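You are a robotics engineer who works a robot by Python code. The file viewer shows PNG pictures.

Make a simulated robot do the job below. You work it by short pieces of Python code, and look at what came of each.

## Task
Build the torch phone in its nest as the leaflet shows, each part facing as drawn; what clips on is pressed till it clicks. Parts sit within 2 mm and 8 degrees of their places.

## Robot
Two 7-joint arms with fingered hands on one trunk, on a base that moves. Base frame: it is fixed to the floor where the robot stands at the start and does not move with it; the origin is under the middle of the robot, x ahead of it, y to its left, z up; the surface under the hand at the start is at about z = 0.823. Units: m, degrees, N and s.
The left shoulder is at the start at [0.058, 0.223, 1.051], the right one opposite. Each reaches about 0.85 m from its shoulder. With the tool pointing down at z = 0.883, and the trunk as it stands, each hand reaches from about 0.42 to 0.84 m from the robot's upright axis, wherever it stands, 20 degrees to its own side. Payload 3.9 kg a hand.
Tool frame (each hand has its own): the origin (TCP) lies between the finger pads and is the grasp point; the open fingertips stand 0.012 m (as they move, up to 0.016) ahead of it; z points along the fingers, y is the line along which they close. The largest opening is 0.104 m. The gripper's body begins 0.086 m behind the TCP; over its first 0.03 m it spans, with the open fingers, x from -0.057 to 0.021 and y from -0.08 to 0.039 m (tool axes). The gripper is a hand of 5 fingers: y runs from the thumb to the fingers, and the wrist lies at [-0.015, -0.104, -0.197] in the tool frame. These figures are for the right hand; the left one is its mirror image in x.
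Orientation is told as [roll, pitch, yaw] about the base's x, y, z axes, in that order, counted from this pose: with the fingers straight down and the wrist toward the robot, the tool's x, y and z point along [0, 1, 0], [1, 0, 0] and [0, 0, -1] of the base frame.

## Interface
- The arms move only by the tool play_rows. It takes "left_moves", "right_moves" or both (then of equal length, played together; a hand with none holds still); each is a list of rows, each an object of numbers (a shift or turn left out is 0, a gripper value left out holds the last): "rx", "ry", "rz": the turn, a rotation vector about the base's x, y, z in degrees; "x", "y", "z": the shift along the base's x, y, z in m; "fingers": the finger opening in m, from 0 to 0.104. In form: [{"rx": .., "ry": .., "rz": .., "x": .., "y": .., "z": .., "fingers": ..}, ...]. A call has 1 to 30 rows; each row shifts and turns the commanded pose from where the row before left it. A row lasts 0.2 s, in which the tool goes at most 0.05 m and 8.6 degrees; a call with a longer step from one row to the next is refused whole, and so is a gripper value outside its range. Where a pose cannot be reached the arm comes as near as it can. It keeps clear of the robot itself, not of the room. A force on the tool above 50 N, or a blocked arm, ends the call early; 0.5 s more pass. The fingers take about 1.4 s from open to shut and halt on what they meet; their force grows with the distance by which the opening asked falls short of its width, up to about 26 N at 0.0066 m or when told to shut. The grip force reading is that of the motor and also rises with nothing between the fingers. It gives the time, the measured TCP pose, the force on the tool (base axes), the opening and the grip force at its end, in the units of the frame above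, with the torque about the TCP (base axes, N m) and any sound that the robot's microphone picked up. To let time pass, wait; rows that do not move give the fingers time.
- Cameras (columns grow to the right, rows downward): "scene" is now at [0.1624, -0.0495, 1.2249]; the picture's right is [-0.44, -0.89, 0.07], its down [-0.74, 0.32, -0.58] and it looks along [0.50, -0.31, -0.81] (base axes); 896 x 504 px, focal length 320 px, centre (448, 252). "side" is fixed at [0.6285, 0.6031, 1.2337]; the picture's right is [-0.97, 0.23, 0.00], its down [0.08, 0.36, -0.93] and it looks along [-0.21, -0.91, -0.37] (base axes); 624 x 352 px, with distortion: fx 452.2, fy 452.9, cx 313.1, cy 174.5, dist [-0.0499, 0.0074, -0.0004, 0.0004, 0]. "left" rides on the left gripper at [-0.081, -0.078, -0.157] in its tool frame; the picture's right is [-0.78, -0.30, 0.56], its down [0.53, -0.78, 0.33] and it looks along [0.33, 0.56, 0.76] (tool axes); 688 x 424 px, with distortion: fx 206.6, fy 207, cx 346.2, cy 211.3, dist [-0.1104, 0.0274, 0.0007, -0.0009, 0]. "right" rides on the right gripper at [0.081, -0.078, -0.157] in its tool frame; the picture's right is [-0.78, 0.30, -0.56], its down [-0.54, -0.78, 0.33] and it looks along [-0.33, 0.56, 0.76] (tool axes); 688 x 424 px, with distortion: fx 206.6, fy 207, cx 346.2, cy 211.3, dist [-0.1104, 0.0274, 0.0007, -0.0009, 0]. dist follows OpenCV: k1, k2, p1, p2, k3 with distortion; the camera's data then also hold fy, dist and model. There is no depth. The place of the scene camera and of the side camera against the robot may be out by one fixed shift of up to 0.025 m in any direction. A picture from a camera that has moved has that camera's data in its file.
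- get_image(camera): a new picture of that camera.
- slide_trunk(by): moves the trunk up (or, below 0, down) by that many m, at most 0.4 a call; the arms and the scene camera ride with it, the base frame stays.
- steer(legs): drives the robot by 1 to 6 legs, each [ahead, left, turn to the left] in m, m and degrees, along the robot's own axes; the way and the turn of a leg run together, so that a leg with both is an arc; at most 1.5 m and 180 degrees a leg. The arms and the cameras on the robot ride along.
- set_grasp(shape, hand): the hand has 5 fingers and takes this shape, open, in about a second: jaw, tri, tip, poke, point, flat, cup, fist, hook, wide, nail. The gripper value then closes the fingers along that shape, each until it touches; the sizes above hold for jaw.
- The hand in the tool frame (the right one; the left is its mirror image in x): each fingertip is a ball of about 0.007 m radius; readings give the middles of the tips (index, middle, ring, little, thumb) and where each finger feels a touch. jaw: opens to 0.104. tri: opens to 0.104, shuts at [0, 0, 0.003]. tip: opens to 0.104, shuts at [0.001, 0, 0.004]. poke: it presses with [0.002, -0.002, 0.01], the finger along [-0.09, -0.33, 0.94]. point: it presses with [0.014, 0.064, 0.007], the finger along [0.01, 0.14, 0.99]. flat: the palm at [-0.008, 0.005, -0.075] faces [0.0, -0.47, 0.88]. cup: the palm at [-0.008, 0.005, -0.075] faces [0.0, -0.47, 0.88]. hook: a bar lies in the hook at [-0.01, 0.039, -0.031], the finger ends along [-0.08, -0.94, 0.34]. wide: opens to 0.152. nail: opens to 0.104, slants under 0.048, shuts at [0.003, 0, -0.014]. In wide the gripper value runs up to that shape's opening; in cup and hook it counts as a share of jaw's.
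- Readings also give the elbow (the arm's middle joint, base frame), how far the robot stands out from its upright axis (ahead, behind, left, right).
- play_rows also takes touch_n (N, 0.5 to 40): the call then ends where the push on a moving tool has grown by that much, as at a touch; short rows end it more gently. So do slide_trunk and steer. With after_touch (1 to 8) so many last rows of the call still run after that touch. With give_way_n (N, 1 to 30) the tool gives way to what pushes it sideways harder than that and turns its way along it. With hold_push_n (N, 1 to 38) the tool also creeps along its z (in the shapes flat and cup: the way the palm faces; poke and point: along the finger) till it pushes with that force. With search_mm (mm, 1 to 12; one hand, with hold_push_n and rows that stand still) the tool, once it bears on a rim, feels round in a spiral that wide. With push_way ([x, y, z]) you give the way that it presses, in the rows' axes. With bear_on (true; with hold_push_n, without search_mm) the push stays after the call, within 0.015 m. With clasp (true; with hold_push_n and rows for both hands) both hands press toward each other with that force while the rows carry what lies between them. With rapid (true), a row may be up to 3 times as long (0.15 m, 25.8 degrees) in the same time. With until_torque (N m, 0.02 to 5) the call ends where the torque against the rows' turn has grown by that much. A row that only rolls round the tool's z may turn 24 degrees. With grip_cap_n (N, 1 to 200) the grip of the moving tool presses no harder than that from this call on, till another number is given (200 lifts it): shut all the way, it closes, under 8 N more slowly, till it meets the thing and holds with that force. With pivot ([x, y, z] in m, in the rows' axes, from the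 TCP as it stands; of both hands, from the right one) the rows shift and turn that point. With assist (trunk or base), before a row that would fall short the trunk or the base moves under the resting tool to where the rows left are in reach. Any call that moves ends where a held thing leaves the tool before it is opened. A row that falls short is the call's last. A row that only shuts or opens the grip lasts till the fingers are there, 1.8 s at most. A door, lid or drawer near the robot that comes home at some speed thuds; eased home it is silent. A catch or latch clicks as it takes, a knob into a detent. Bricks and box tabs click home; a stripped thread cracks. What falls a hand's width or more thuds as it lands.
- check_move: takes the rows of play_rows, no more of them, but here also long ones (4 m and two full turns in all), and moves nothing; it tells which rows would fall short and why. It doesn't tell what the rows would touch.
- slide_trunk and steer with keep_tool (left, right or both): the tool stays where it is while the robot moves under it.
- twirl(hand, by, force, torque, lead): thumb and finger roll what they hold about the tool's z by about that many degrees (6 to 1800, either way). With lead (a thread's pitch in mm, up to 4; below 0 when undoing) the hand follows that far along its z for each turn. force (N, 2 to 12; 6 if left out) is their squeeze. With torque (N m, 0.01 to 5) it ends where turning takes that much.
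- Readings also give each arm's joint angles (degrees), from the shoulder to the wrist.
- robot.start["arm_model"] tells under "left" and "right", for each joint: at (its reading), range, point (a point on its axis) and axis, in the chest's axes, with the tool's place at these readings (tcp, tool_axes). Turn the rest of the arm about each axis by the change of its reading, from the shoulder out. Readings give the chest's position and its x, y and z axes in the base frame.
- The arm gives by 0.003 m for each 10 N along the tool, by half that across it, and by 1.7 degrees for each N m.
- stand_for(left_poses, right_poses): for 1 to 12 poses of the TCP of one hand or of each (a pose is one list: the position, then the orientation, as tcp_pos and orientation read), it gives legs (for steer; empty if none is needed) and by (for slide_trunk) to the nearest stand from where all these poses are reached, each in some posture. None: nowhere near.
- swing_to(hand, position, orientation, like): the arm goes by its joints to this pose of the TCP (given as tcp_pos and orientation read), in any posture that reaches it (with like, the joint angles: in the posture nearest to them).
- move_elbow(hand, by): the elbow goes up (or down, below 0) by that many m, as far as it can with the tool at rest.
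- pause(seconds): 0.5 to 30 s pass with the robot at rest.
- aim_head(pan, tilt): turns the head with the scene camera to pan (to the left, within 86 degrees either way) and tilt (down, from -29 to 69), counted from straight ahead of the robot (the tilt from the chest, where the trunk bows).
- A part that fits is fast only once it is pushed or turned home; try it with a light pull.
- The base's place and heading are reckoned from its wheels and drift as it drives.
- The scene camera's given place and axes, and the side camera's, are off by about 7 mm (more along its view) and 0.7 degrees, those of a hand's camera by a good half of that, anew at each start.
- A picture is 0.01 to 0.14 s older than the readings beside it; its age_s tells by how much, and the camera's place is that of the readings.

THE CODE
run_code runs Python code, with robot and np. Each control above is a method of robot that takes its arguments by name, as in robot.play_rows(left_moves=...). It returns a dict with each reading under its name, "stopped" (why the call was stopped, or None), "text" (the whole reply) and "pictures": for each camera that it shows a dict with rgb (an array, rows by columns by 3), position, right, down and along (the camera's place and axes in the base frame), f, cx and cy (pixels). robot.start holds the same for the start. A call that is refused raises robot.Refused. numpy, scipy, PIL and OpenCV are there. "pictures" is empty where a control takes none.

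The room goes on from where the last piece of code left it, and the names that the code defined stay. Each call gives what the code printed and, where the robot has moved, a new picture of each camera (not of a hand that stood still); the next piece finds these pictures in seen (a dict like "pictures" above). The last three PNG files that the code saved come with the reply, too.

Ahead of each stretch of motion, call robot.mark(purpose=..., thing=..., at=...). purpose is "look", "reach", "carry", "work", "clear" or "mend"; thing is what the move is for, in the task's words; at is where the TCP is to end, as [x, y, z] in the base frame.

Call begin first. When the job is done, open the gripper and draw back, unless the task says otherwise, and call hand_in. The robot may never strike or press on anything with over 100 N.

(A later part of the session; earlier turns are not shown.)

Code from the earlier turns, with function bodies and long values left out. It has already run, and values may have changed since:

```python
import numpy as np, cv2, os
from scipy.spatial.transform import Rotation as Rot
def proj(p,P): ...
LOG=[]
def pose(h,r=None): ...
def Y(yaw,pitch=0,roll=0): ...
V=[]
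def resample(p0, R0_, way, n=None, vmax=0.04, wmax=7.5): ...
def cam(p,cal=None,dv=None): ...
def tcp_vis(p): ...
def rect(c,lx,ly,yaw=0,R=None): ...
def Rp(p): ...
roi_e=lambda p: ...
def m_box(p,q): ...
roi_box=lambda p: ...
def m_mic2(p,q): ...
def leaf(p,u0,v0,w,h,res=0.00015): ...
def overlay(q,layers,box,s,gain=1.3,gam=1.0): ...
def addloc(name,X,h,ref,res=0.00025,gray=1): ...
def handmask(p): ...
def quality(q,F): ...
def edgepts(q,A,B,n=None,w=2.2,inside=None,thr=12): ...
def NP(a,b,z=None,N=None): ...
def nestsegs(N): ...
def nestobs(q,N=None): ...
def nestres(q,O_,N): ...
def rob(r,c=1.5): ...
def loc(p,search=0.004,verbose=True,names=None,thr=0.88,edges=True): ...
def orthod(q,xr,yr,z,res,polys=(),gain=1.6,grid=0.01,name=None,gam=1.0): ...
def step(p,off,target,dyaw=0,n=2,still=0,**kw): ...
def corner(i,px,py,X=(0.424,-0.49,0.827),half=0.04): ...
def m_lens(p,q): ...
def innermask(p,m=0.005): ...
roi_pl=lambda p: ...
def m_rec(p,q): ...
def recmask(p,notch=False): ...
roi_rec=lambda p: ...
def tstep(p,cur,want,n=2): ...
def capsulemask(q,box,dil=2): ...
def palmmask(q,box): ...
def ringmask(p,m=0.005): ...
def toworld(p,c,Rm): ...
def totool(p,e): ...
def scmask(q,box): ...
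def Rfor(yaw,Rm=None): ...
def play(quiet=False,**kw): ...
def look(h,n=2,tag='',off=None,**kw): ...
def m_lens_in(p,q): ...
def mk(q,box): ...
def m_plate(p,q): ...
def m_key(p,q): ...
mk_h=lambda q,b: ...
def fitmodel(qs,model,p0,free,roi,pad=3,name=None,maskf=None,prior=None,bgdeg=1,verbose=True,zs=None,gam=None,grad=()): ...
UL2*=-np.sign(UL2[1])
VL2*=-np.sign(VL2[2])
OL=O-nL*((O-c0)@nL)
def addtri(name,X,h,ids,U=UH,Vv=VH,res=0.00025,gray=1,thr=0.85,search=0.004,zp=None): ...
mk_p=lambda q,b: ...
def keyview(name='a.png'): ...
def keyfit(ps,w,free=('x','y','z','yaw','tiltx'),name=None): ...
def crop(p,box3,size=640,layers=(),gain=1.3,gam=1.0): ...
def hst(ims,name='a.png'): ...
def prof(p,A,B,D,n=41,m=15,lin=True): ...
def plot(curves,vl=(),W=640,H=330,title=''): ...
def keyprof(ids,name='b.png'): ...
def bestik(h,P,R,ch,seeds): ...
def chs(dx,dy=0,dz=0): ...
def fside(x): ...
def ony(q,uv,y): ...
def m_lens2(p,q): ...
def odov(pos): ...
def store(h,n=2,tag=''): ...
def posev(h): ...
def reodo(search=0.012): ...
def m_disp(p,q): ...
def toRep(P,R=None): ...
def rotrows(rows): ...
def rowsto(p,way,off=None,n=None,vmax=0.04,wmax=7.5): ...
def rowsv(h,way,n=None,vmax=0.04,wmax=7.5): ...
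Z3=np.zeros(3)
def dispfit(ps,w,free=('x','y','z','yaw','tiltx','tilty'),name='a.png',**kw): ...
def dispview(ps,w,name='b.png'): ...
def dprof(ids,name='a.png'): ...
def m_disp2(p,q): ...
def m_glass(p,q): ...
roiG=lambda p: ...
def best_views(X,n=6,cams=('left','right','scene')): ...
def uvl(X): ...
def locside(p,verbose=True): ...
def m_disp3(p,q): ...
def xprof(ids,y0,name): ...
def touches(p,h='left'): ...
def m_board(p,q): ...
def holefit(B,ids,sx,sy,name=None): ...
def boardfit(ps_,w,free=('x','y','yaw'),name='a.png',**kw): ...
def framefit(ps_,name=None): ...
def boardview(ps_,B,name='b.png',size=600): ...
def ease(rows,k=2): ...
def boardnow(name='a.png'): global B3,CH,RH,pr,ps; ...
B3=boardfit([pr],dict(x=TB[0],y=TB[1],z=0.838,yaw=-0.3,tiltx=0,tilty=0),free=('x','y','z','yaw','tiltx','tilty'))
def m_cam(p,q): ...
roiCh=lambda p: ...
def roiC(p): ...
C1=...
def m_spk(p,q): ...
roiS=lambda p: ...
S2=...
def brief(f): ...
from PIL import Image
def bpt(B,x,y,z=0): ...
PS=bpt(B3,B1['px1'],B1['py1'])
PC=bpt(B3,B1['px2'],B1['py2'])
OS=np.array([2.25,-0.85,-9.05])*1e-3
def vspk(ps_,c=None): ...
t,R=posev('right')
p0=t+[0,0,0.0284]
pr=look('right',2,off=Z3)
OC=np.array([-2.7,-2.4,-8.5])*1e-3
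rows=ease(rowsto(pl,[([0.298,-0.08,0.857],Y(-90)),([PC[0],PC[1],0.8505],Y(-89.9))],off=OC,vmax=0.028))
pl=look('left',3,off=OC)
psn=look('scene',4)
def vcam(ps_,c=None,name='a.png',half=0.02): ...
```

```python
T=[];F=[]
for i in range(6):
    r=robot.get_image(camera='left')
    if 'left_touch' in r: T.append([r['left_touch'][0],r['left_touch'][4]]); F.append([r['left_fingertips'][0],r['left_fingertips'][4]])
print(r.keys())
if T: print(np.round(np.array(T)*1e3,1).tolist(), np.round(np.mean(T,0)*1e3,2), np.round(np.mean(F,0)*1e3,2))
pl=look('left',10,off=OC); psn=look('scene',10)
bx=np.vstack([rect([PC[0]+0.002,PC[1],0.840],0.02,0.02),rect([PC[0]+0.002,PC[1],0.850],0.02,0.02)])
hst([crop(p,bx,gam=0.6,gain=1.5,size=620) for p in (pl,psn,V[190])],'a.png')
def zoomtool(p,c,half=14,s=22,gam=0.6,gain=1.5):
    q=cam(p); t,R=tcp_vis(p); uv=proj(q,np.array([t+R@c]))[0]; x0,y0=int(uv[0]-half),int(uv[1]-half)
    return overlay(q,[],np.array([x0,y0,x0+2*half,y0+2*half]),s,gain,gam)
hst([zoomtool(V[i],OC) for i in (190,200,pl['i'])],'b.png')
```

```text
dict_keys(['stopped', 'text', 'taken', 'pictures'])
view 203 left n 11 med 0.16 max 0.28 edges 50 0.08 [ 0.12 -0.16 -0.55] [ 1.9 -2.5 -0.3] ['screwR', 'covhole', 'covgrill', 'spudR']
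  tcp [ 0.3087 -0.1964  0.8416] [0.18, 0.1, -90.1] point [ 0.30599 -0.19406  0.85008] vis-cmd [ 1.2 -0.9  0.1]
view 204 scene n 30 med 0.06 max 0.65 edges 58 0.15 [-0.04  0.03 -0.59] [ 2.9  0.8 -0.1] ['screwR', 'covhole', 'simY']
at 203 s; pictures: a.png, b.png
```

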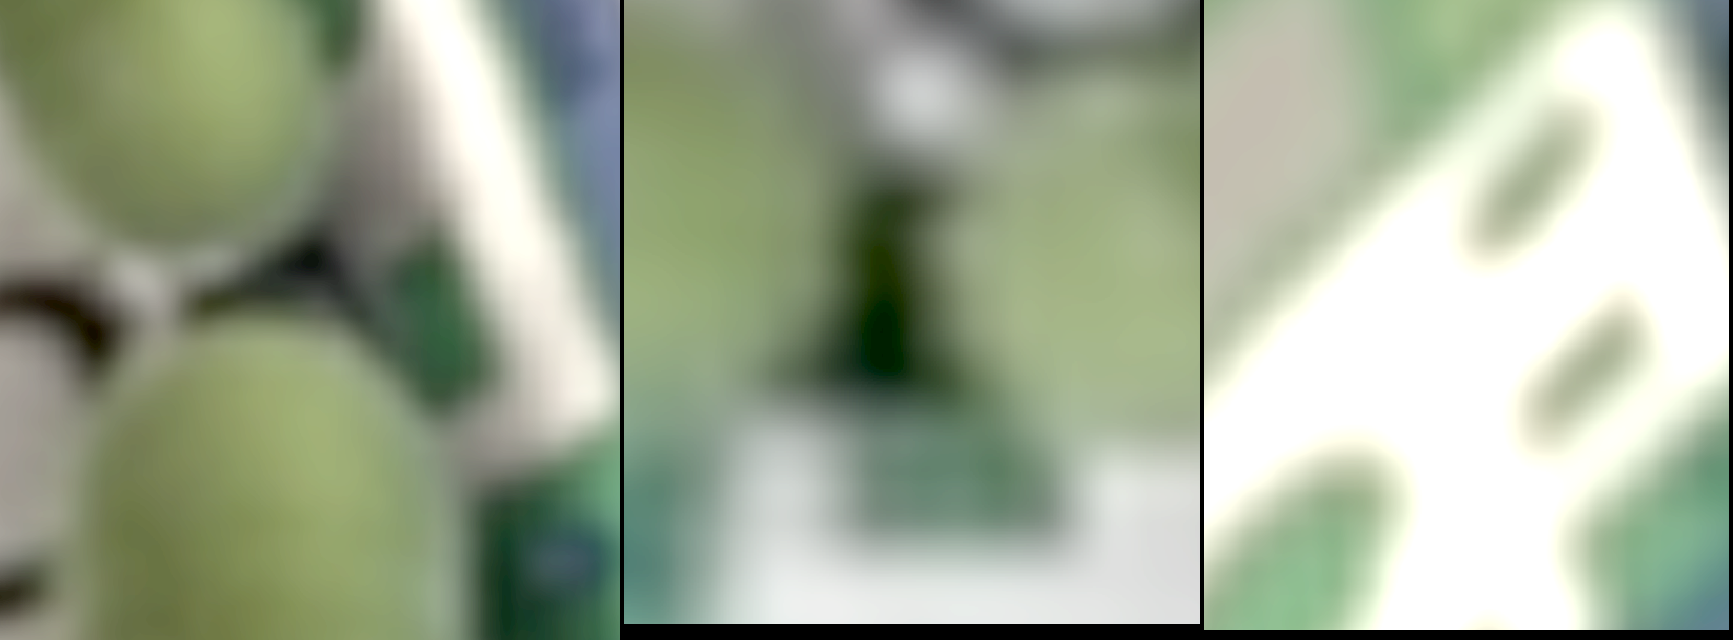

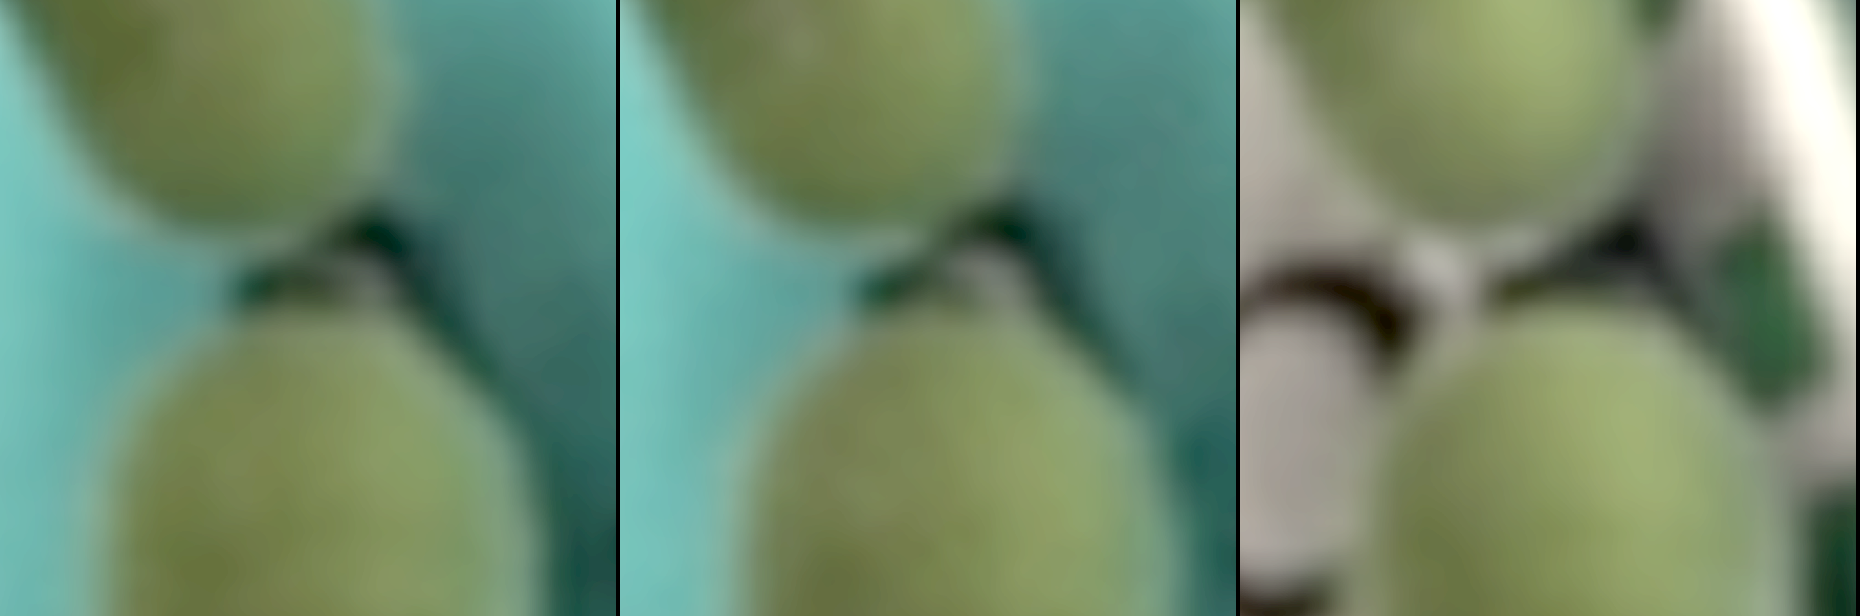

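```python
def ballpts(c,r,cp,n=20):
    d=c-cp; d/=np.linalg.norm(d); a=np.cross(d,[0.3,0.5,0.1]); a/=np.linalg.norm(a); b=np.cross(d,a); th=np.arange(n)*2*np.pi/n
    return c+r*1.008*(np.cos(th)[:,None]*a+np.sin(th)[:,None]*b)
def fingers(p,q,t,R):
    L=[]
    for k,r_ in(('i',p['ri_']),('t',p['rt_'])):
        c=t+R@[p[k+'x'],p[k+'y'],p[k+'z']]; e=t+R@[p[k+'x']+p[k+'dx'],p[k+'y']+(0.014 if k=='i' else -0.014),p[k+'z']+p[k+'dz']]
        L.append(('f'+k,np.vstack([ballpts(c,r_,q['position']),ballpts(e,r_,q['position'])]),None))
    return L
FG=dict(ix=-0.0044,iy=0.0073,iz=-0.0136,tx=-0.0025,ty=-0.0118,tz=-0.0149,idx=0.,idz=-0.004,tdx=0.,tdz=-0.002,ri_=0.007,rt_=0.0078)
SPK=dict(S2); SPK.update(x=PS[0],y=PS[1],z=PS[2]+0.0039,r=0.0096)
tL,RL=tcp_vis(pl)
def m_incam(p,q):
    Cx=dict(C1); Cx.update(rest=0,l=0.0082,h=0.0038,hb=0.0013); 
    t,R=q.get('tR',(tL,RL))
    w=t+R@[p['cx_'],p['cy_'],p['cz_']]; Rm=R@np.diag([1,-1,-1.])@Rp(p); e=Rot.from_matrix(Rm).as_euler('xyz',degrees=True)
    Cx.update(x=w[0],y=w[1],z=w[2],tiltx=e[0],tilty=e[1],yaw=e[2])
    L=[]
    if q.get('board',1):
        L+=[l for l in m_board(B3,q) if l[0] in('g','w','ws','gf')]+[('k'+l[0],)+l[1:] for l in m_spk(SPK,q)]
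    L+=[('b',)+l[1:] for l in m_cam(Cx,q)]
    return L+fingers(p,q,t,R)
P0=dict(FG,cx_=OC[0],cy_=OC[1],cz_=OC[2],yaw=0,tiltx=0,tilty=0,blur=1.0)
roiI=lambda p:np.vstack([rect(tL+RL@[-0.0025,-0.0024,-0.004],0.015,0.02),rect(tL+RL@[-0.0025,-0.0024,-0.014],0.015,0.02)])
import time; t0=time.time()
pri={k:(FG[k],0.0006) for k in('ix','iy','iz','tx','ty','tz')}; pri.update(cz_=(-0.0085,0.0004))
P1=fitmodel([cam(pl),cam(psn)],m_incam,P0,['cx_','cy_','cz_','ix','iy','iz','tx','ty','tz','rt_','ri_'],roiI,pad=1,name='a.png',prior=pri,bgdeg=0,grad=('w','fi','ft'))
print(time.time()-t0)
```

```text
cx_=-1.68(0.23) cy_=-2.87(0.34) cz_=-8.62(0.34) ix=-4.33(0.21) iy=5.40(0.26) iz=-13.48(0.35) tx=-3.60(0.30) ty=-11.88(0.25) tz=-14.47(0.47) rt_=7.45(0.13) ri_=6.44(0.15) rms 4.1
25.286880254745483
at 203 s; pictures: a.png
```

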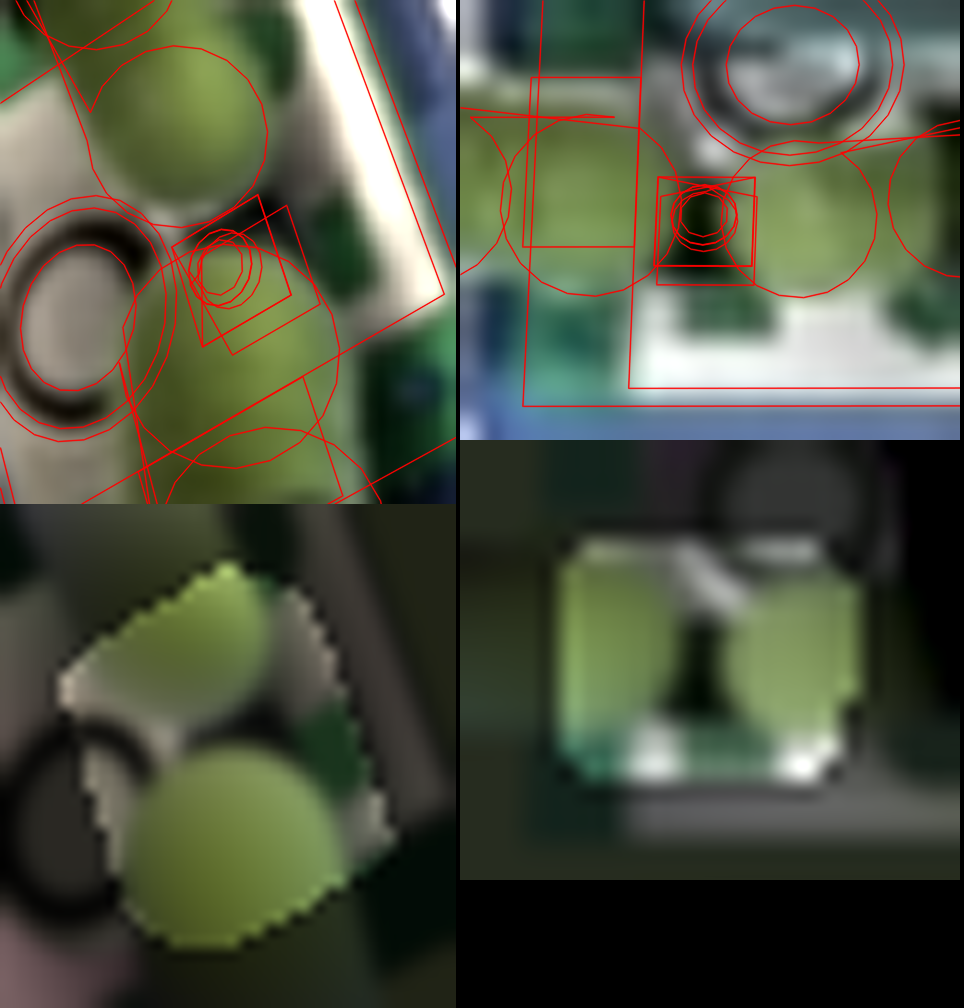

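```python
t2,R2=tcp_vis(V[200]); qa=cam(V[200]); qb=cam(V[198]); 
for q in(qa,qb): q['tR']=(t2,R2); q['board']=0
roi2=lambda p:np.vstack([rect(t2+R2@[-0.0025,-0.0024,-0.004],0.018,0.02),rect(t2+R2@[-0.0025,-0.0024,-0.014],0.018,0.02)])
P2=fitmodel([qa],m_incam,P1,['cx_','cy_','cz_','ix','iy','tx','ty','rt_','ri_'],roi2,pad=1,name='a.png',prior={'cz_':(-0.0085,0.0003)},bgdeg=2,grad=('fi','ft'))
P3=fitmodel([cam(pl)],m_incam,P1,['cx_','cy_','cz_','ix','iy','tx','ty','rt_','ri_'],roiI,pad=1,name=None,prior={'cz_':(-0.0085,0.0003)},bgdeg=0,grad=('w','fi','ft'))
P4=fitmodel([cam(psn)],m_incam,P1,['cx_','cy_','ix','iy','tx','ty'],roiI,pad=1,name='b.png',bgdeg=0,grad=('w',))
print([ (r.get('left_touch')[0],r.get('left_touch')[4]) for r in LOG[-8:] if r.get('left_touch')])
```

```text
cx_=-2.86(0.17) cy_=-1.87(0.18) cz_=-8.51(0.17) ix=-5.00(0.13) iy=6.56(0.25) tx=-3.77(0.08) ty=-12.21(0.15) rt_=7.52(0.07) ri_=6.38(0.15) rms 2.7
cx_=-1.79(0.28) cy_=-2.62(0.35) cz_=-8.50(0.24) ix=-5.52(0.22) iy=4.19(0.36) tx=-3.62(0.12) ty=-11.80(0.19) rt_=7.40(0.13) ri_=5.67(0.18) rms 3.9
cx_=-1.48(0.28) cy_=-3.68(3.15) ix=-4.25(0.30) iy=5.42(0.27) tx=-4.52(0.53) ty=-12.49(0.30) rms 5.4
[([-0.0003, 0.0021, -0.008], [-0.0002, -0.0069, -0.0078]), ([0.0002, 0.0023, -0.0077], [0.0003, -0.007, -0.0088]), ([-0.0005, 0.0018, -0.0068], [0.0008, -0.0062, -0.0084]), ([0.0003, 0.0008, -0.0089], [0.0006, -0.006, -0.0079]), ([0.0002, 0.0007, -0.0075], [-0.0003, -0.0069, -0.0081]), ([-0.0003, 0.0009, -0.0077], [0.001, -0.0072, -0.0071])]
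at 203 s; pictures: a.png, b.png
```

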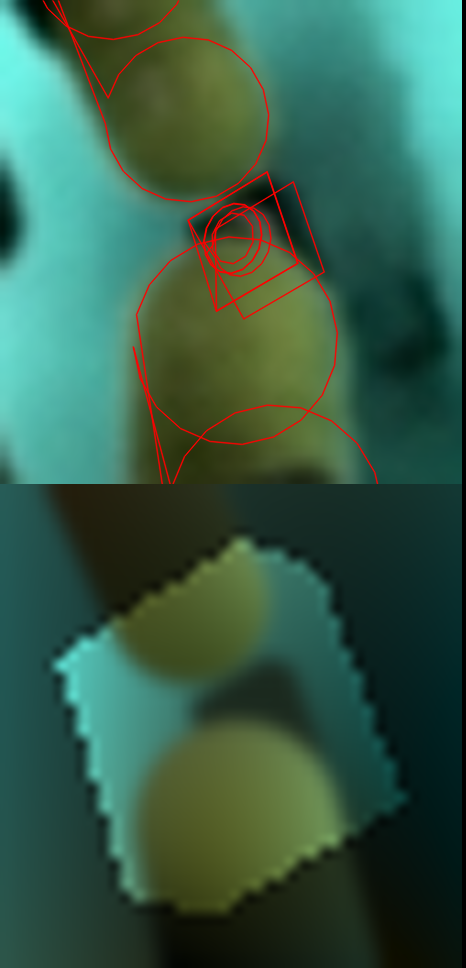

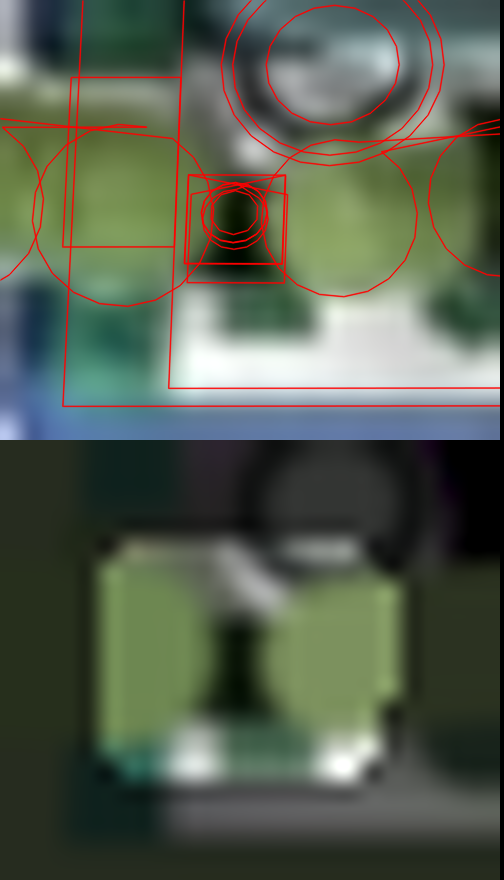

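```python
OC=np.array([-2.2,-2.9,-8.5])*1e-3
r=step(pl,OC,[PC[0]+0.0003,PC[1]+0.0002,0.8466],n=2,still=2)
pl=look('left',6,off=OC); psn=look('scene',8)
def vcam(ps_,c=None,name='a.png',half=0.012):
    Cx=dict(C1); Cx.update(rest=0,l=0.0082,h=0.0038,hb=0.0013); Cx.update(toworld(pl,OC,np.diag([1,-1,-1.])) if c is None else c)
    bx=np.vstack([rect([PC[0],PC[1],0.838],2*half,2*half),rect([PC[0],PC[1],0.846],2*half,2*half)])
    ims=[]
    for p in ps_:
        q=cam(p); L=[l for l in m_board(B3,q) if l[0] in('w','ws')]+[l for l in m_cam(Cx,q) if l[0] in ('b','bs')]
        ims.append(np.vstack([crop(p,bx,gam=0.6,gain=1.2,size=500,layers=L),crop(p,bx,gam=0.6,gain=1.2,size=500)]))
    hst(ims,name)
vcam([pl,psn])
```

```text
step [-2.1  -1.46 -3.48]
t=204.1 stopped=None
 left pos [0.3015, -0.1955, 0.8374] ori [0.0, 0.0, -89.9] F [-0.6, -0.4, -0.4] meanF [-0.19, 0.37, 0.14] gap 0.0029 grip 2.8
   tips [-0.004, 0.0063, -0.0142] [-0.0028, -0.0116, -0.0145] touch [[-0.0003, 0.0019, -0.0083], None, None, None, [0.0009, -0.0067, -0.0081]]
view 205 left n 10 med 0.20 max 0.30 edges 47 0.07 [ 0.12 -0.25 -0.51] [ 2.1 -3.7 -0.4] ['covhole', 'covgrill', 'spudR']
  tcp [ 0.3064 -0.1984  0.8381] [0.2, 0.15, -90.08] point [ 0.30417 -0.19556  0.84659] vis-cmd [ 1.  -1.4  0.1]
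view 206 scene n 30 med 0.06 max 0.65 edges 57 0.14 [-0.04  0.03 -0.59] [ 2.9  0.8 -0. ] ['screwR', 'covhole', 'simY']
at 204 s; pictures: scene, left, side, a.png
```

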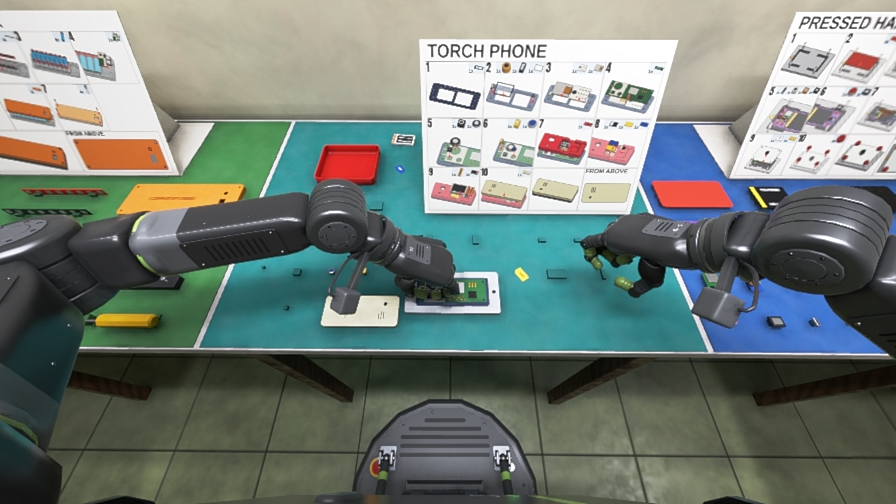

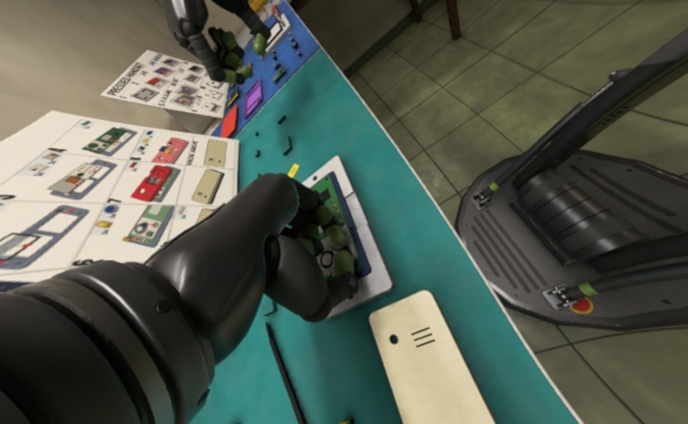

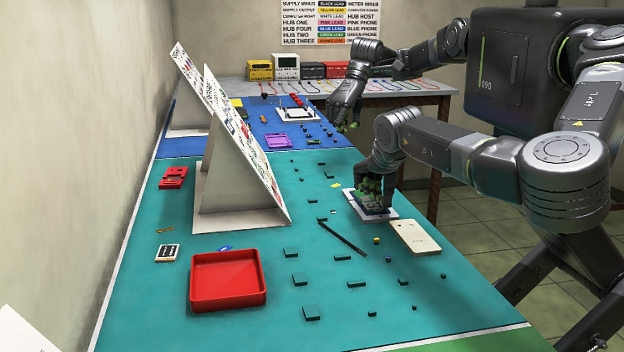

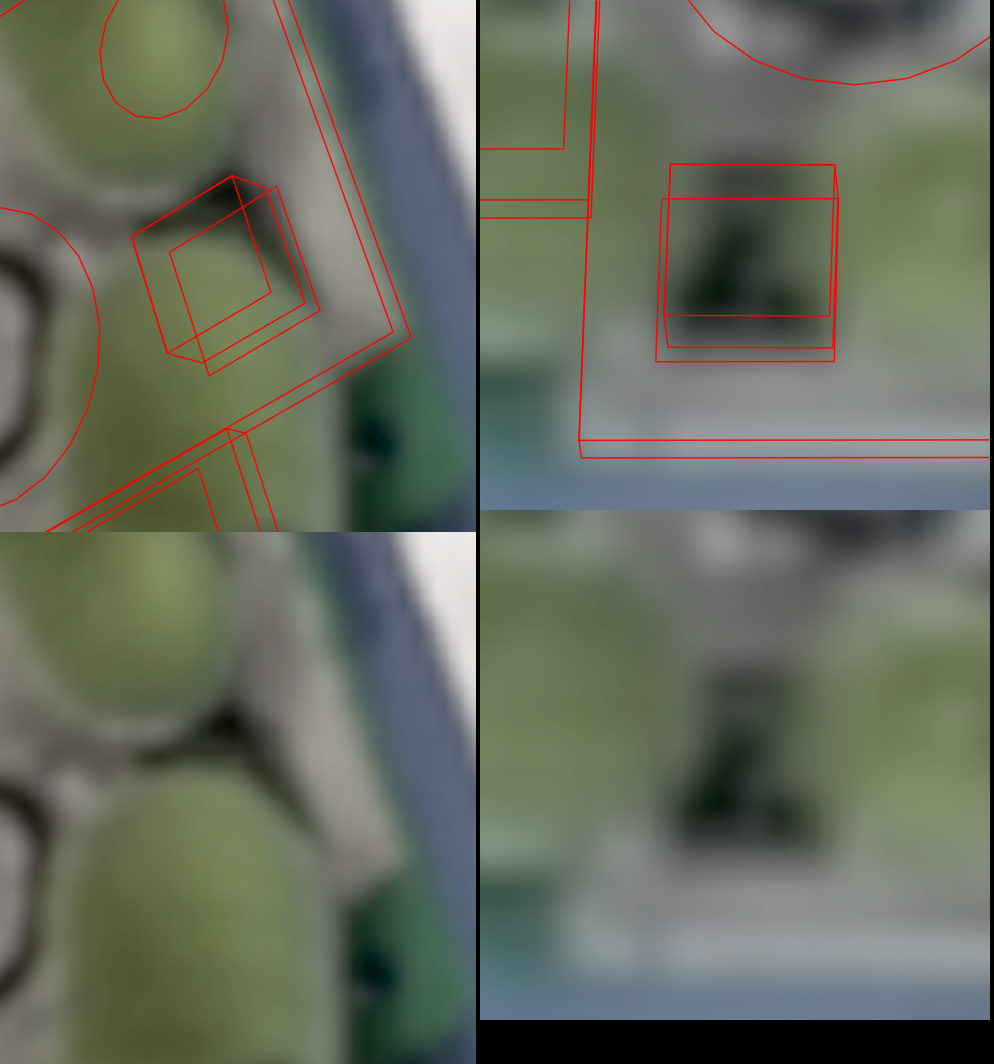

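```python
z0=pose('left')[0][2]
rows=[dict(z=-0.0008)]*6+[dict()]
r=play(left_moves=rows,touch_n=2.0)
print('dz',(pose('left')[0][2]-z0)*1e3)
pl=look('left',6,off=OC); psn=look('scene',8)
vcam([pl,psn])
```

```text
t=206.2 stopped=stopped in row 7 (left hand): the force on the tool changed by as much as was asked; the commanded pose now lies on the row's line, as far along as the tool got
 left pos [0.3032, -0.1927, 0.8347] ori [0.0, 0.0, -89.9] F [0.5, 0.0, -0.2] meanF None gap 0.0034 grip 2.7
   tips [-0.004, 0.0063, -0.0142] [-0.0021, -0.0122, -0.0146] touch [[-0.0005, 0.0021, -0.008], None, None, None, [0.0011, -0.0072, -0.008]]
 heard: snap
 stopped in row 7 (left hand): the force on the tool changed by as much as was asked; the commanded pose now lies on the row's line, as far along as the tool got
dz -2.7000000000000357
view 207 left n 10 med 0.22 max 0.30 edges 46 0.08 [ 0.08 -0.2  -0.5 ] [ 2.6 -3.3 -0.1] ['covhole', 'covgrill', 'spudR']
  tcp [ 0.3071 -0.1977  0.8341] [0.16, 0.16, -90.09] point [ 0.30485 -0.19481  0.84265] vis-cmd [0. 0. 0.]
view 208 scene n 30 med 0.06 max 0.66 edges 57 0.14 [-0.04  0.03 -0.59] [2.8 0.9 0. ] ['screwR', 'covhole', 'simY']
at 206 s; pictures: scene, left, side, a.png
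```

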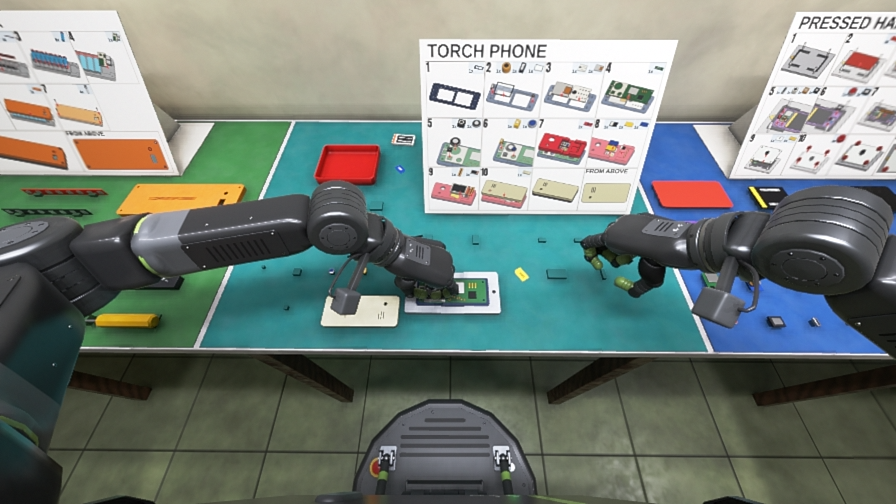

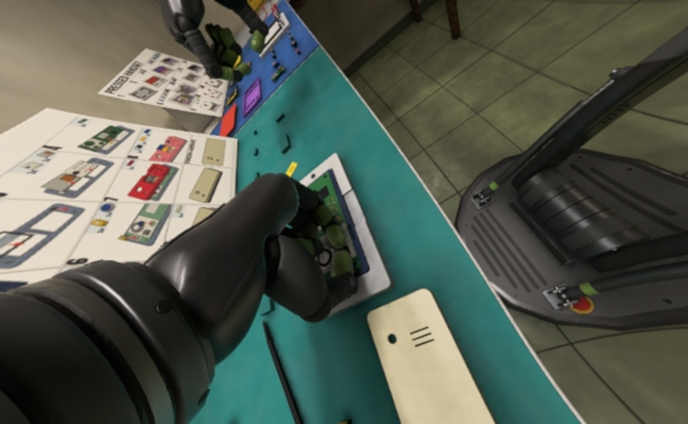

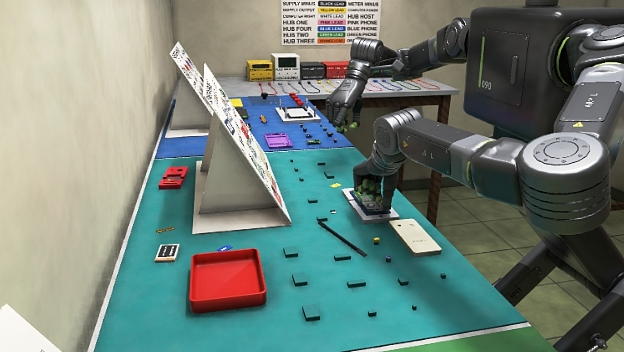

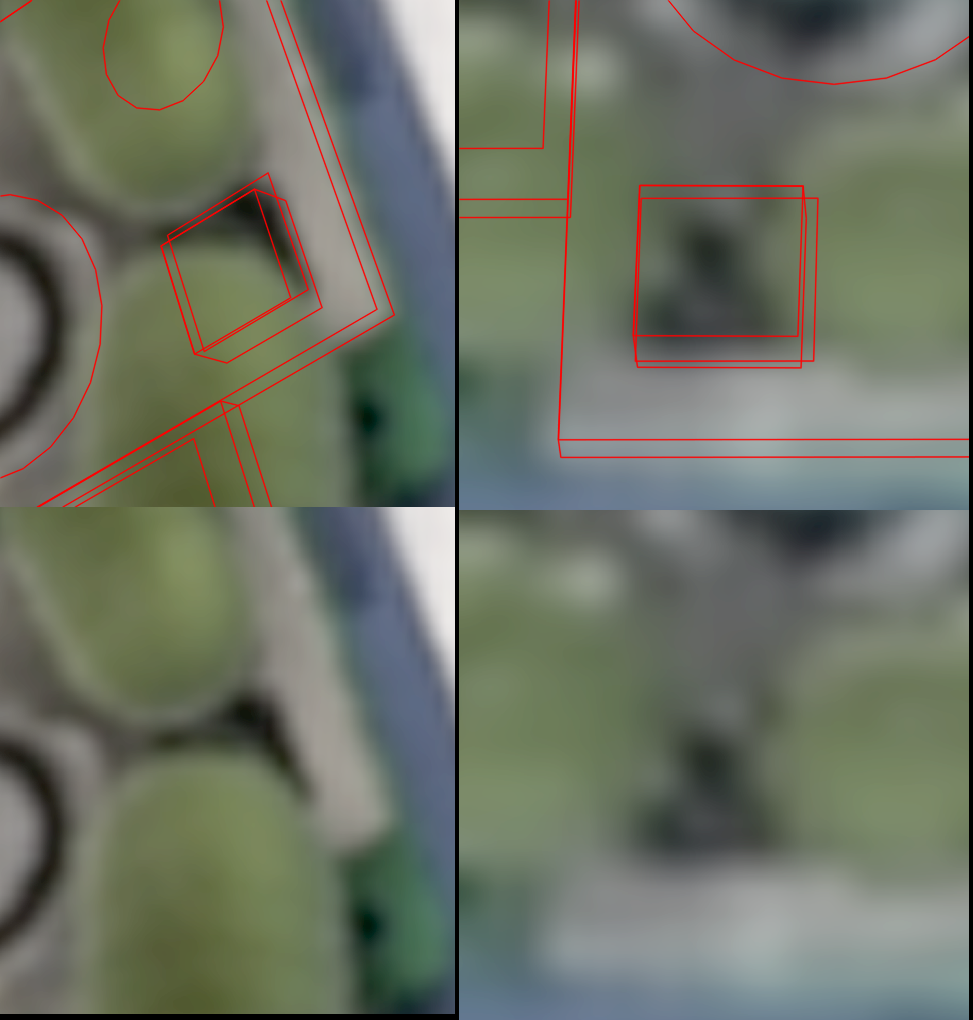

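```python
print(OL,UL2,VL2)
for i in (191,186,183,199):
    print(i,V[i]['cam'],np.round(cam(V[i])['position'],3))
im=leaf(V[191],0.0,0.0,0.42,0.31,0.0003)
print(type(im), getattr(im,'shape',None))
Image.fromarray(np.clip(im if not isinstance(im,tuple) else im[0],0,255).astype(np.uint8)).save('a.png')
im=leaf(V[199],0.0,0.0,0.42,0.31,0.0003)
Image.fromarray(np.clip(im if not isinstance(im,tuple) else im[0],0,255).astype(np.uint8)).save('b.png')
```

```text
[ 0.64653306 -0.18480967  1.08900898] [-0.00847122 -0.99996412  0.        ] [-0.50105679  0.00424472 -0.86540399]
191 right [ 0.448 -0.13   1.004]
186 right [ 0.453 -0.13   0.978]
183 right [ 0.452 -0.129  0.993]
199 right [ 0.181 -0.447  1.08 ]
<class 'numpy.ndarray'> (1034, 1400, 3)
at 206 s; pictures: a.png, b.png
```

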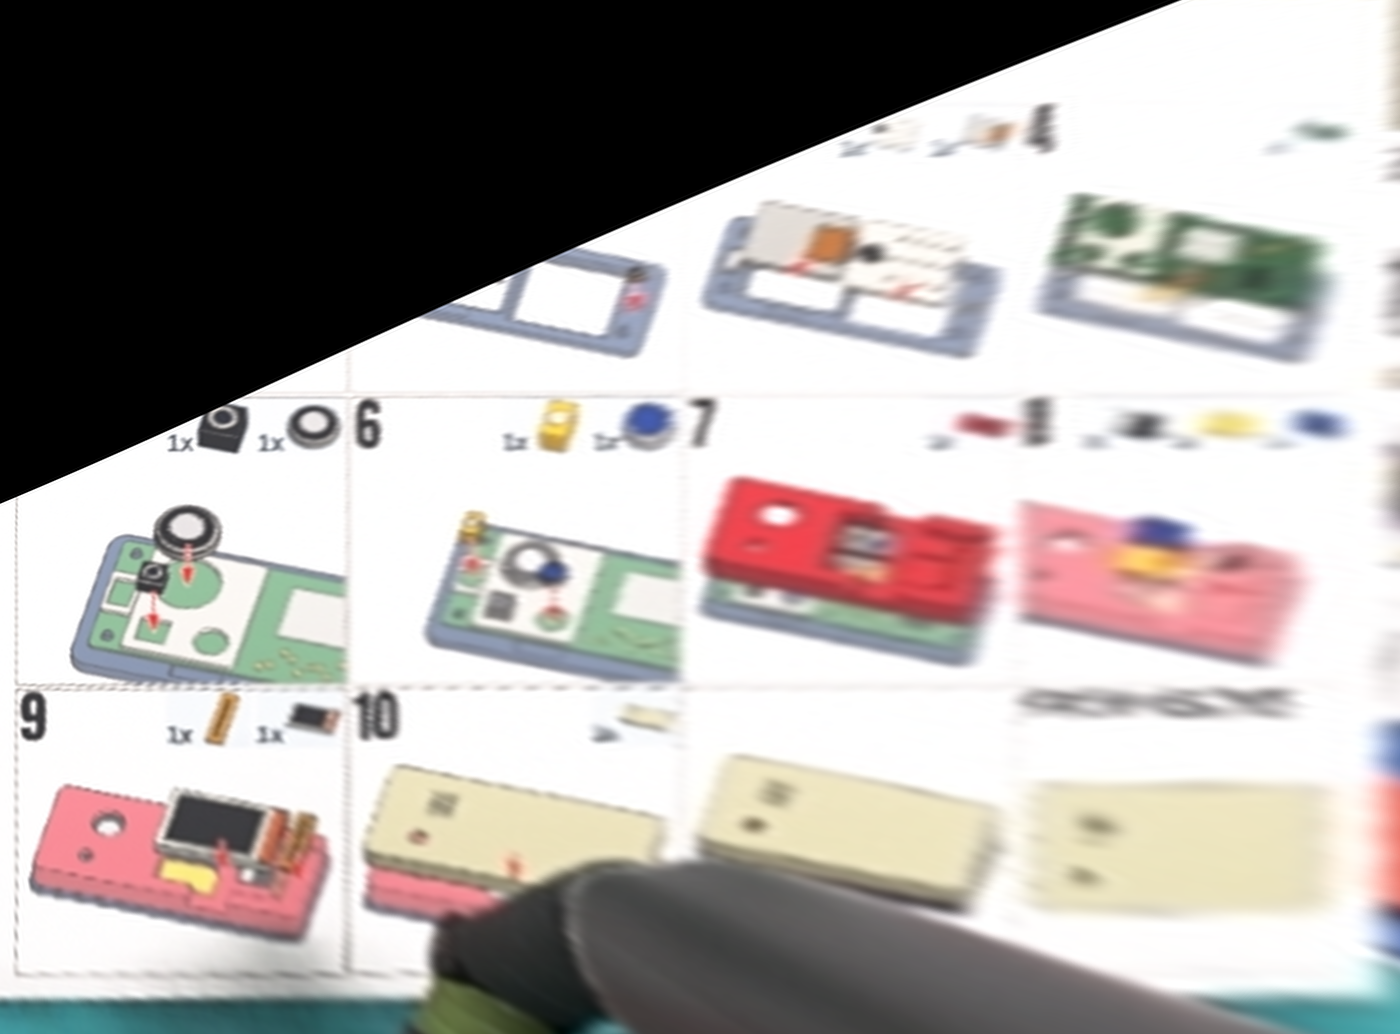

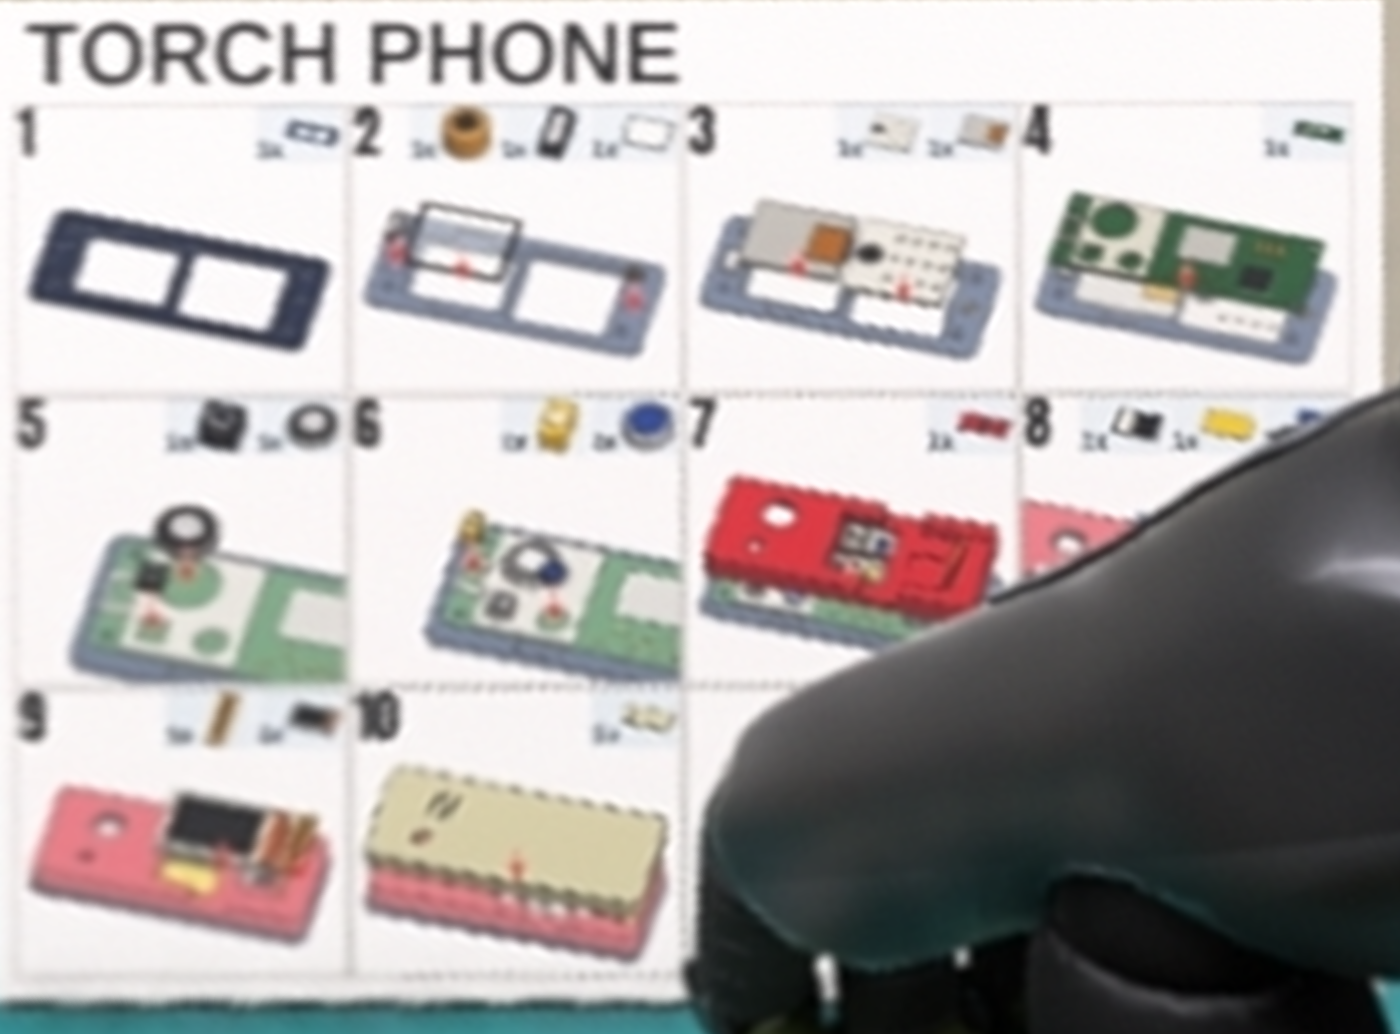

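```python
for i,r in enumerate(LOG):
    for h in('left','right'):
        p=r.get(h+'_tcp_pos')
        if p is None: continue
        if 0.27<p[0]<0.36 and -0.31<p[1]<-0.16 and p[2]<0.86:
            T=r.get(h+'_touch')
            print(i,r['time_s'],h[0],r[h+'_shape'],np.round(p,4).tolist(),np.round(r[h+'_orientation']).tolist(),'F',r[h+'_force'],'gap',r[h+'_finger_gap'],'T',sum(x is not None for x in T) if T else 0,'stop' if r['stopped'] else '')
```

```text
17 28.9 l nail [0.3188, -0.2895, 0.8357] [-0.0, -0.0, -90.0] F [-0.2, 1.0, -0.1] gap 0.0003 T 2 
18 29.8 l nail [0.3206, -0.2907, 0.831] [-0.0, -0.0, -90.0] F [-0.6, -0.3, 0.5] gap 0.0003 T 2 
19 30.6 l nail [0.32, -0.2912, 0.8302] [-0.0, 0.0, -90.0] F [0.9, 0.2, -0.1] gap 0.0003 T 2 
20 31.5 l nail [0.3183, -0.2917, 0.8279] [-0.0, -0.0, -90.0] F [0.2, 0.4, 1.7] gap 0.0003 T 2 
21 33.1 l nail [0.3189, -0.2902, 0.8439] [0.0, -0.0, -90.0] F [0.1, 0.6, -0.2] gap 0.0159 T 0 
25 41.4 r nail [0.318, -0.1751, 0.8355] [0.0, 0.0, 90.0] F [0.3, 0.2, -0.1] gap 0.0025 T 2 
26 42.0 r nail [0.3202, -0.1782, 0.8311] [0.0, 0.0, 90.0] F [-1.0, -0.2, -0.1] gap 0.0025 T 2 
27 42.7 r nail [0.3215, -0.1765, 0.8307] [-0.0, 0.0, 90.0] F [0.2, -0.4, 0.1] gap 0.0025 T 2 
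28 43.6 r nail [0.3204, -0.1773, 0.8288] [0.0, 0.0, 90.0] F [-0.5, 0.4, -0.1] gap 0.0025 T 2 
29 45.6 r nail [0.3248, -0.1967, 0.8576] [-0.0, 0.0, 90.0] F [0.1, -0.1, -0.2] gap 0.03 T 0 
34 55.5 r nail [0.3194, -0.2121, 0.8366] [-6.0, -2.0, 0.0] F [0.0, -0.2, 0.9] gap 0.0287 T 2 
35 57.0 r nail [0.3198, -0.2127, 0.8302] [-6.0, -1.0, 0.0] F [0.0, 1.1, 0.3] gap 0.0287 T 2 
36 57.5 r nail [0.3197, -0.2135, 0.8317] [-6.0, -1.0, 1.0] F [0.2, -0.8, -0.2] gap 0.0287 T 2 
37 58.6 r nail [0.3187, -0.2124, 0.8283] [-6.0, -2.0, 0.0] F [-0.1, 0.3, 2.4] gap 0.0287 T 2 
38 60.7 r nail [0.319, -0.2346, 0.8592] [-6.0, -1.0, 0.0] F [-0.1, -0.3, 0.1] gap 0.0473 T 0 
39 62.3 r poke [0.319, -0.2341, 0.859] [-6.0, -2.0, 0.0] F [-0.7, -0.2, 0.0] gap 0.0 T 0 
40 63.3 r poke [0.3013, -0.2271, 0.85] [-3.0, -1.0, 0.0] F [-0.4, 0.6, -0.2] gap 0.0 T 0 
41 64.4 r poke [0.3012, -0.2271, 0.8485] [-3.0, -1.0, 0.0] F [-0.2, 0.4, -0.6] gap 0.0 T 0 
42 65.8 r poke [0.3066, -0.2248, 0.848] [-3.0, -1.0, 0.0] F [0.0, -0.1, -0.2] gap 0.0 T 1 
43 67.2 r poke [0.3078, -0.2224, 0.8468] [-3.0, -1.0, 2.0] F [-0.2, -0.2, 1.4] gap 0.0 T 1 
49 77.8 l nail [0.3173, -0.2584, 0.8378] [1.0, 1.0, -1.0] F [-0.2, -0.3, -0.3] gap 0.0349 T 2 
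50 78.6 l nail [0.3168, -0.2573, 0.8333] [1.0, 1.0, -1.0] F [1.4, -0.2, -0.2] gap 0.0349 T 2 
51 79.4 l nail [0.3174, -0.2582, 0.8302] [1.0, 1.0, -1.0] F [0.5, 0.3, 0.4] gap 0.0349 T 2 
52 80.1 l nail [0.3179, -0.2558, 0.8297] [1.0, 1.0, -1.0] F [-0.2, -0.5, -0.7] gap 0.0349 T 2 
53 81.1 l nail [0.3186, -0.2561, 0.829] [1.0, 1.0, -1.0] F [0.0, 0.1, -0.4] gap 0.0349 T 2 
54 82.1 l nail [0.3183, -0.257, 0.829] [1.0, 1.0, -1.0] F [-0.6, 0.1, 1.9] gap 0.0349 T 2 
55 84.7 l nail [0.3174, -0.2568, 0.8587] [1.0, 1.0, -1.0] F [-0.6, -0.5, 0.9] gap 0.0447 T 0 
66 110.1 l nail [0.316, -0.2102, 0.8372] [4.0, 0.0, -89.0] F [0.4, 0.3, -0.7] gap 0.0411 T 2 
67 110.9 l nail [0.3158, -0.2087, 0.8339] [4.0, 0.0, -90.0] F [0.2, -0.5, 0.2] gap 0.0411 T 2 
68 111.8 l nail [0.3163, -0.2076, 0.8317] [4.0, 0.0, -90.0] F [0.6, 0.0, 0.4] gap 0.0411 T 2 
69 113.0 l nail [0.3137, -0.2078, 0.8301] [4.0, 0.0, -90.0] F [0.3, 0.7, 0.4] gap 0.0411 T 2 
72 121.5 l poke [0.3134, -0.2051, 0.8483] [-0.0, -0.0, -90.0] F [-0.5, 0.4, -0.4] gap 0.0 T 0 stop
73 123.5 l poke [0.3123, -0.2083, 0.8492] [-0.0, -0.0, -90.0] F [-0.4, 1.3, 4.2] gap 0.0 T 1 
74 125.5 l poke [0.3154, -0.2081, 0.8496] [-0.0, -0.0, -90.0] F [0.3, 1.4, 2.7] gap 0.0 T 1 
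75 128.9 l poke [0.3166, -0.2068, 0.8489] [-0.0, -0.0, -90.0] F [0.7, -0.3, 1.0] gap 0.0 T 1 
76 130.5 l poke [0.2906, -0.2069, 0.8457] [-0.0, -0.0, -90.0] F [-0.5, -0.1, 0.0] gap 0.0 T 0 
77 133.3 l poke [0.2941, -0.2072, 0.8453] [-0.0, -0.0, -90.0] F [-1.7, 0.6, 1.3] gap 0.0 T 1 stop
80 139.5 l nail [0.3128, -0.2081, 0.8395] [-0.0, -0.0, -0.0] F [0.1, 0.6, 1.0] gap 0.0423 T 0 
81 140.5 l nail [0.3152, -0.2102, 0.828] [-0.0, -0.0, -0.0] F [-0.2, -0.8, 1.2] gap 0.0424 T 1 
82 141.1 l nail [0.3171, -0.2076, 0.8289] [-0.0, -2.0, -0.0] F [-0.1, -0.2, 2.0] gap 0.0424 T 1 
83 142.6 l nail [0.3174, -0.2086, 0.8299] [-0.0, -2.0, -0.0] F [0.8, -0.3, 1.1] gap 0.0415 T 1 stop
84 143.6 l nail [0.3264, -0.2092, 0.8354] [-0.0, -2.0, -1.0] F [-16.0, 2.8, 4.3] gap 0.046 T 1 
85 145.1 l nail [0.321, -0.2075, 0.8318] [0.0, -2.0, -1.0] F [-29.2, 6.9, 5.4] gap 0.0427 T 1 
86 146.4 l nail [0.3167, -0.2093, 0.8332] [-0.0, -2.0, -0.0] F [-5.3, -0.4, 0.5] gap 0.0423 T 1 
87 148.3 l nail [0.312, -0.2094, 0.8272] [-0.0, -2.0, -0.0] F [0.5, 0.3, 0.5] gap 0.0422 T 1 
88 150.1 l nail [0.3151, -0.2086, 0.833] [-0.0, -2.0, -0.0] F [0.2, -1.1, 0.7] gap 0.0427 T 0 
89 152.3 l nail [0.3158, -0.2082, 0.8295] [-0.0, -2.0, -0.0] F [0.9, 0.4, 0.4] gap 0.0419 T 0 stop
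90 154.6 l nail [0.3195, -0.2082, 0.8301] [-0.0, -2.0, -0.0] F [-0.4, 0.2, -0.1] gap 0.0419 T 1 
102 175.7 r nail [0.3157, -0.2205, 0.8386] [0.0, -1.0, -1.0] F [-0.5, 0.3, -0.9] gap 0.0361 T 2 
103 177.3 r nail [0.315, -0.2223, 0.837] [-1.0, -1.0, -1.0] F [0.3, -0.3, 0.0] gap 0.0348 T 2 
104 178.1 r nail [0.3139, -0.2205, 0.8353] [-1.0, -4.0, -2.0] F [-0.7, -0.3, -0.2] gap 0.0361 T 2 
105 179.2 r nail [0.3138, -0.2213, 0.8344] [-2.0, -4.0, -1.0] F [0.0, -0.4, 0.0] gap 0.0361 T 2 
106 180.6 r nail [0.3148, -0.22, 0.8318] [-2.0, -4.0, -1.0] F [-0.3, 0.9, 2.6] gap 0.0361 T 2 
112 193.7 r nail [0.324, -0.1975, 0.8436] [-0.0, 0.0, 55.0] F [0.2, 0.0, -0.3] gap 0.0129 T 2 
113 195.7 r nail [0.3246, -0.1977, 0.8333] [-0.0, 0.0, 56.0] F [-0.7, 0.0, -0.6] gap 0.0133 T 2 stop
115 203.3 l nail [0.3056, -0.1926, 0.8429] [0.0, 0.0, -90.0] F [0.9, 0.4, -0.2] gap 0.0026 T 2 
116 204.1 l nail [0.3015, -0.1955, 0.8374] [0.0, 0.0, -90.0] F [-0.6, -0.4, -0.4] gap 0.0029 T 2 
117 206.2 l nail [0.3032, -0.1927, 0.8347] [0.0, 0.0, -90.0] F [0.5, 0.0, -0.2] gap 0.0034 T 2 stop
at 206 s; pictures: none, as the robot has not moved
```

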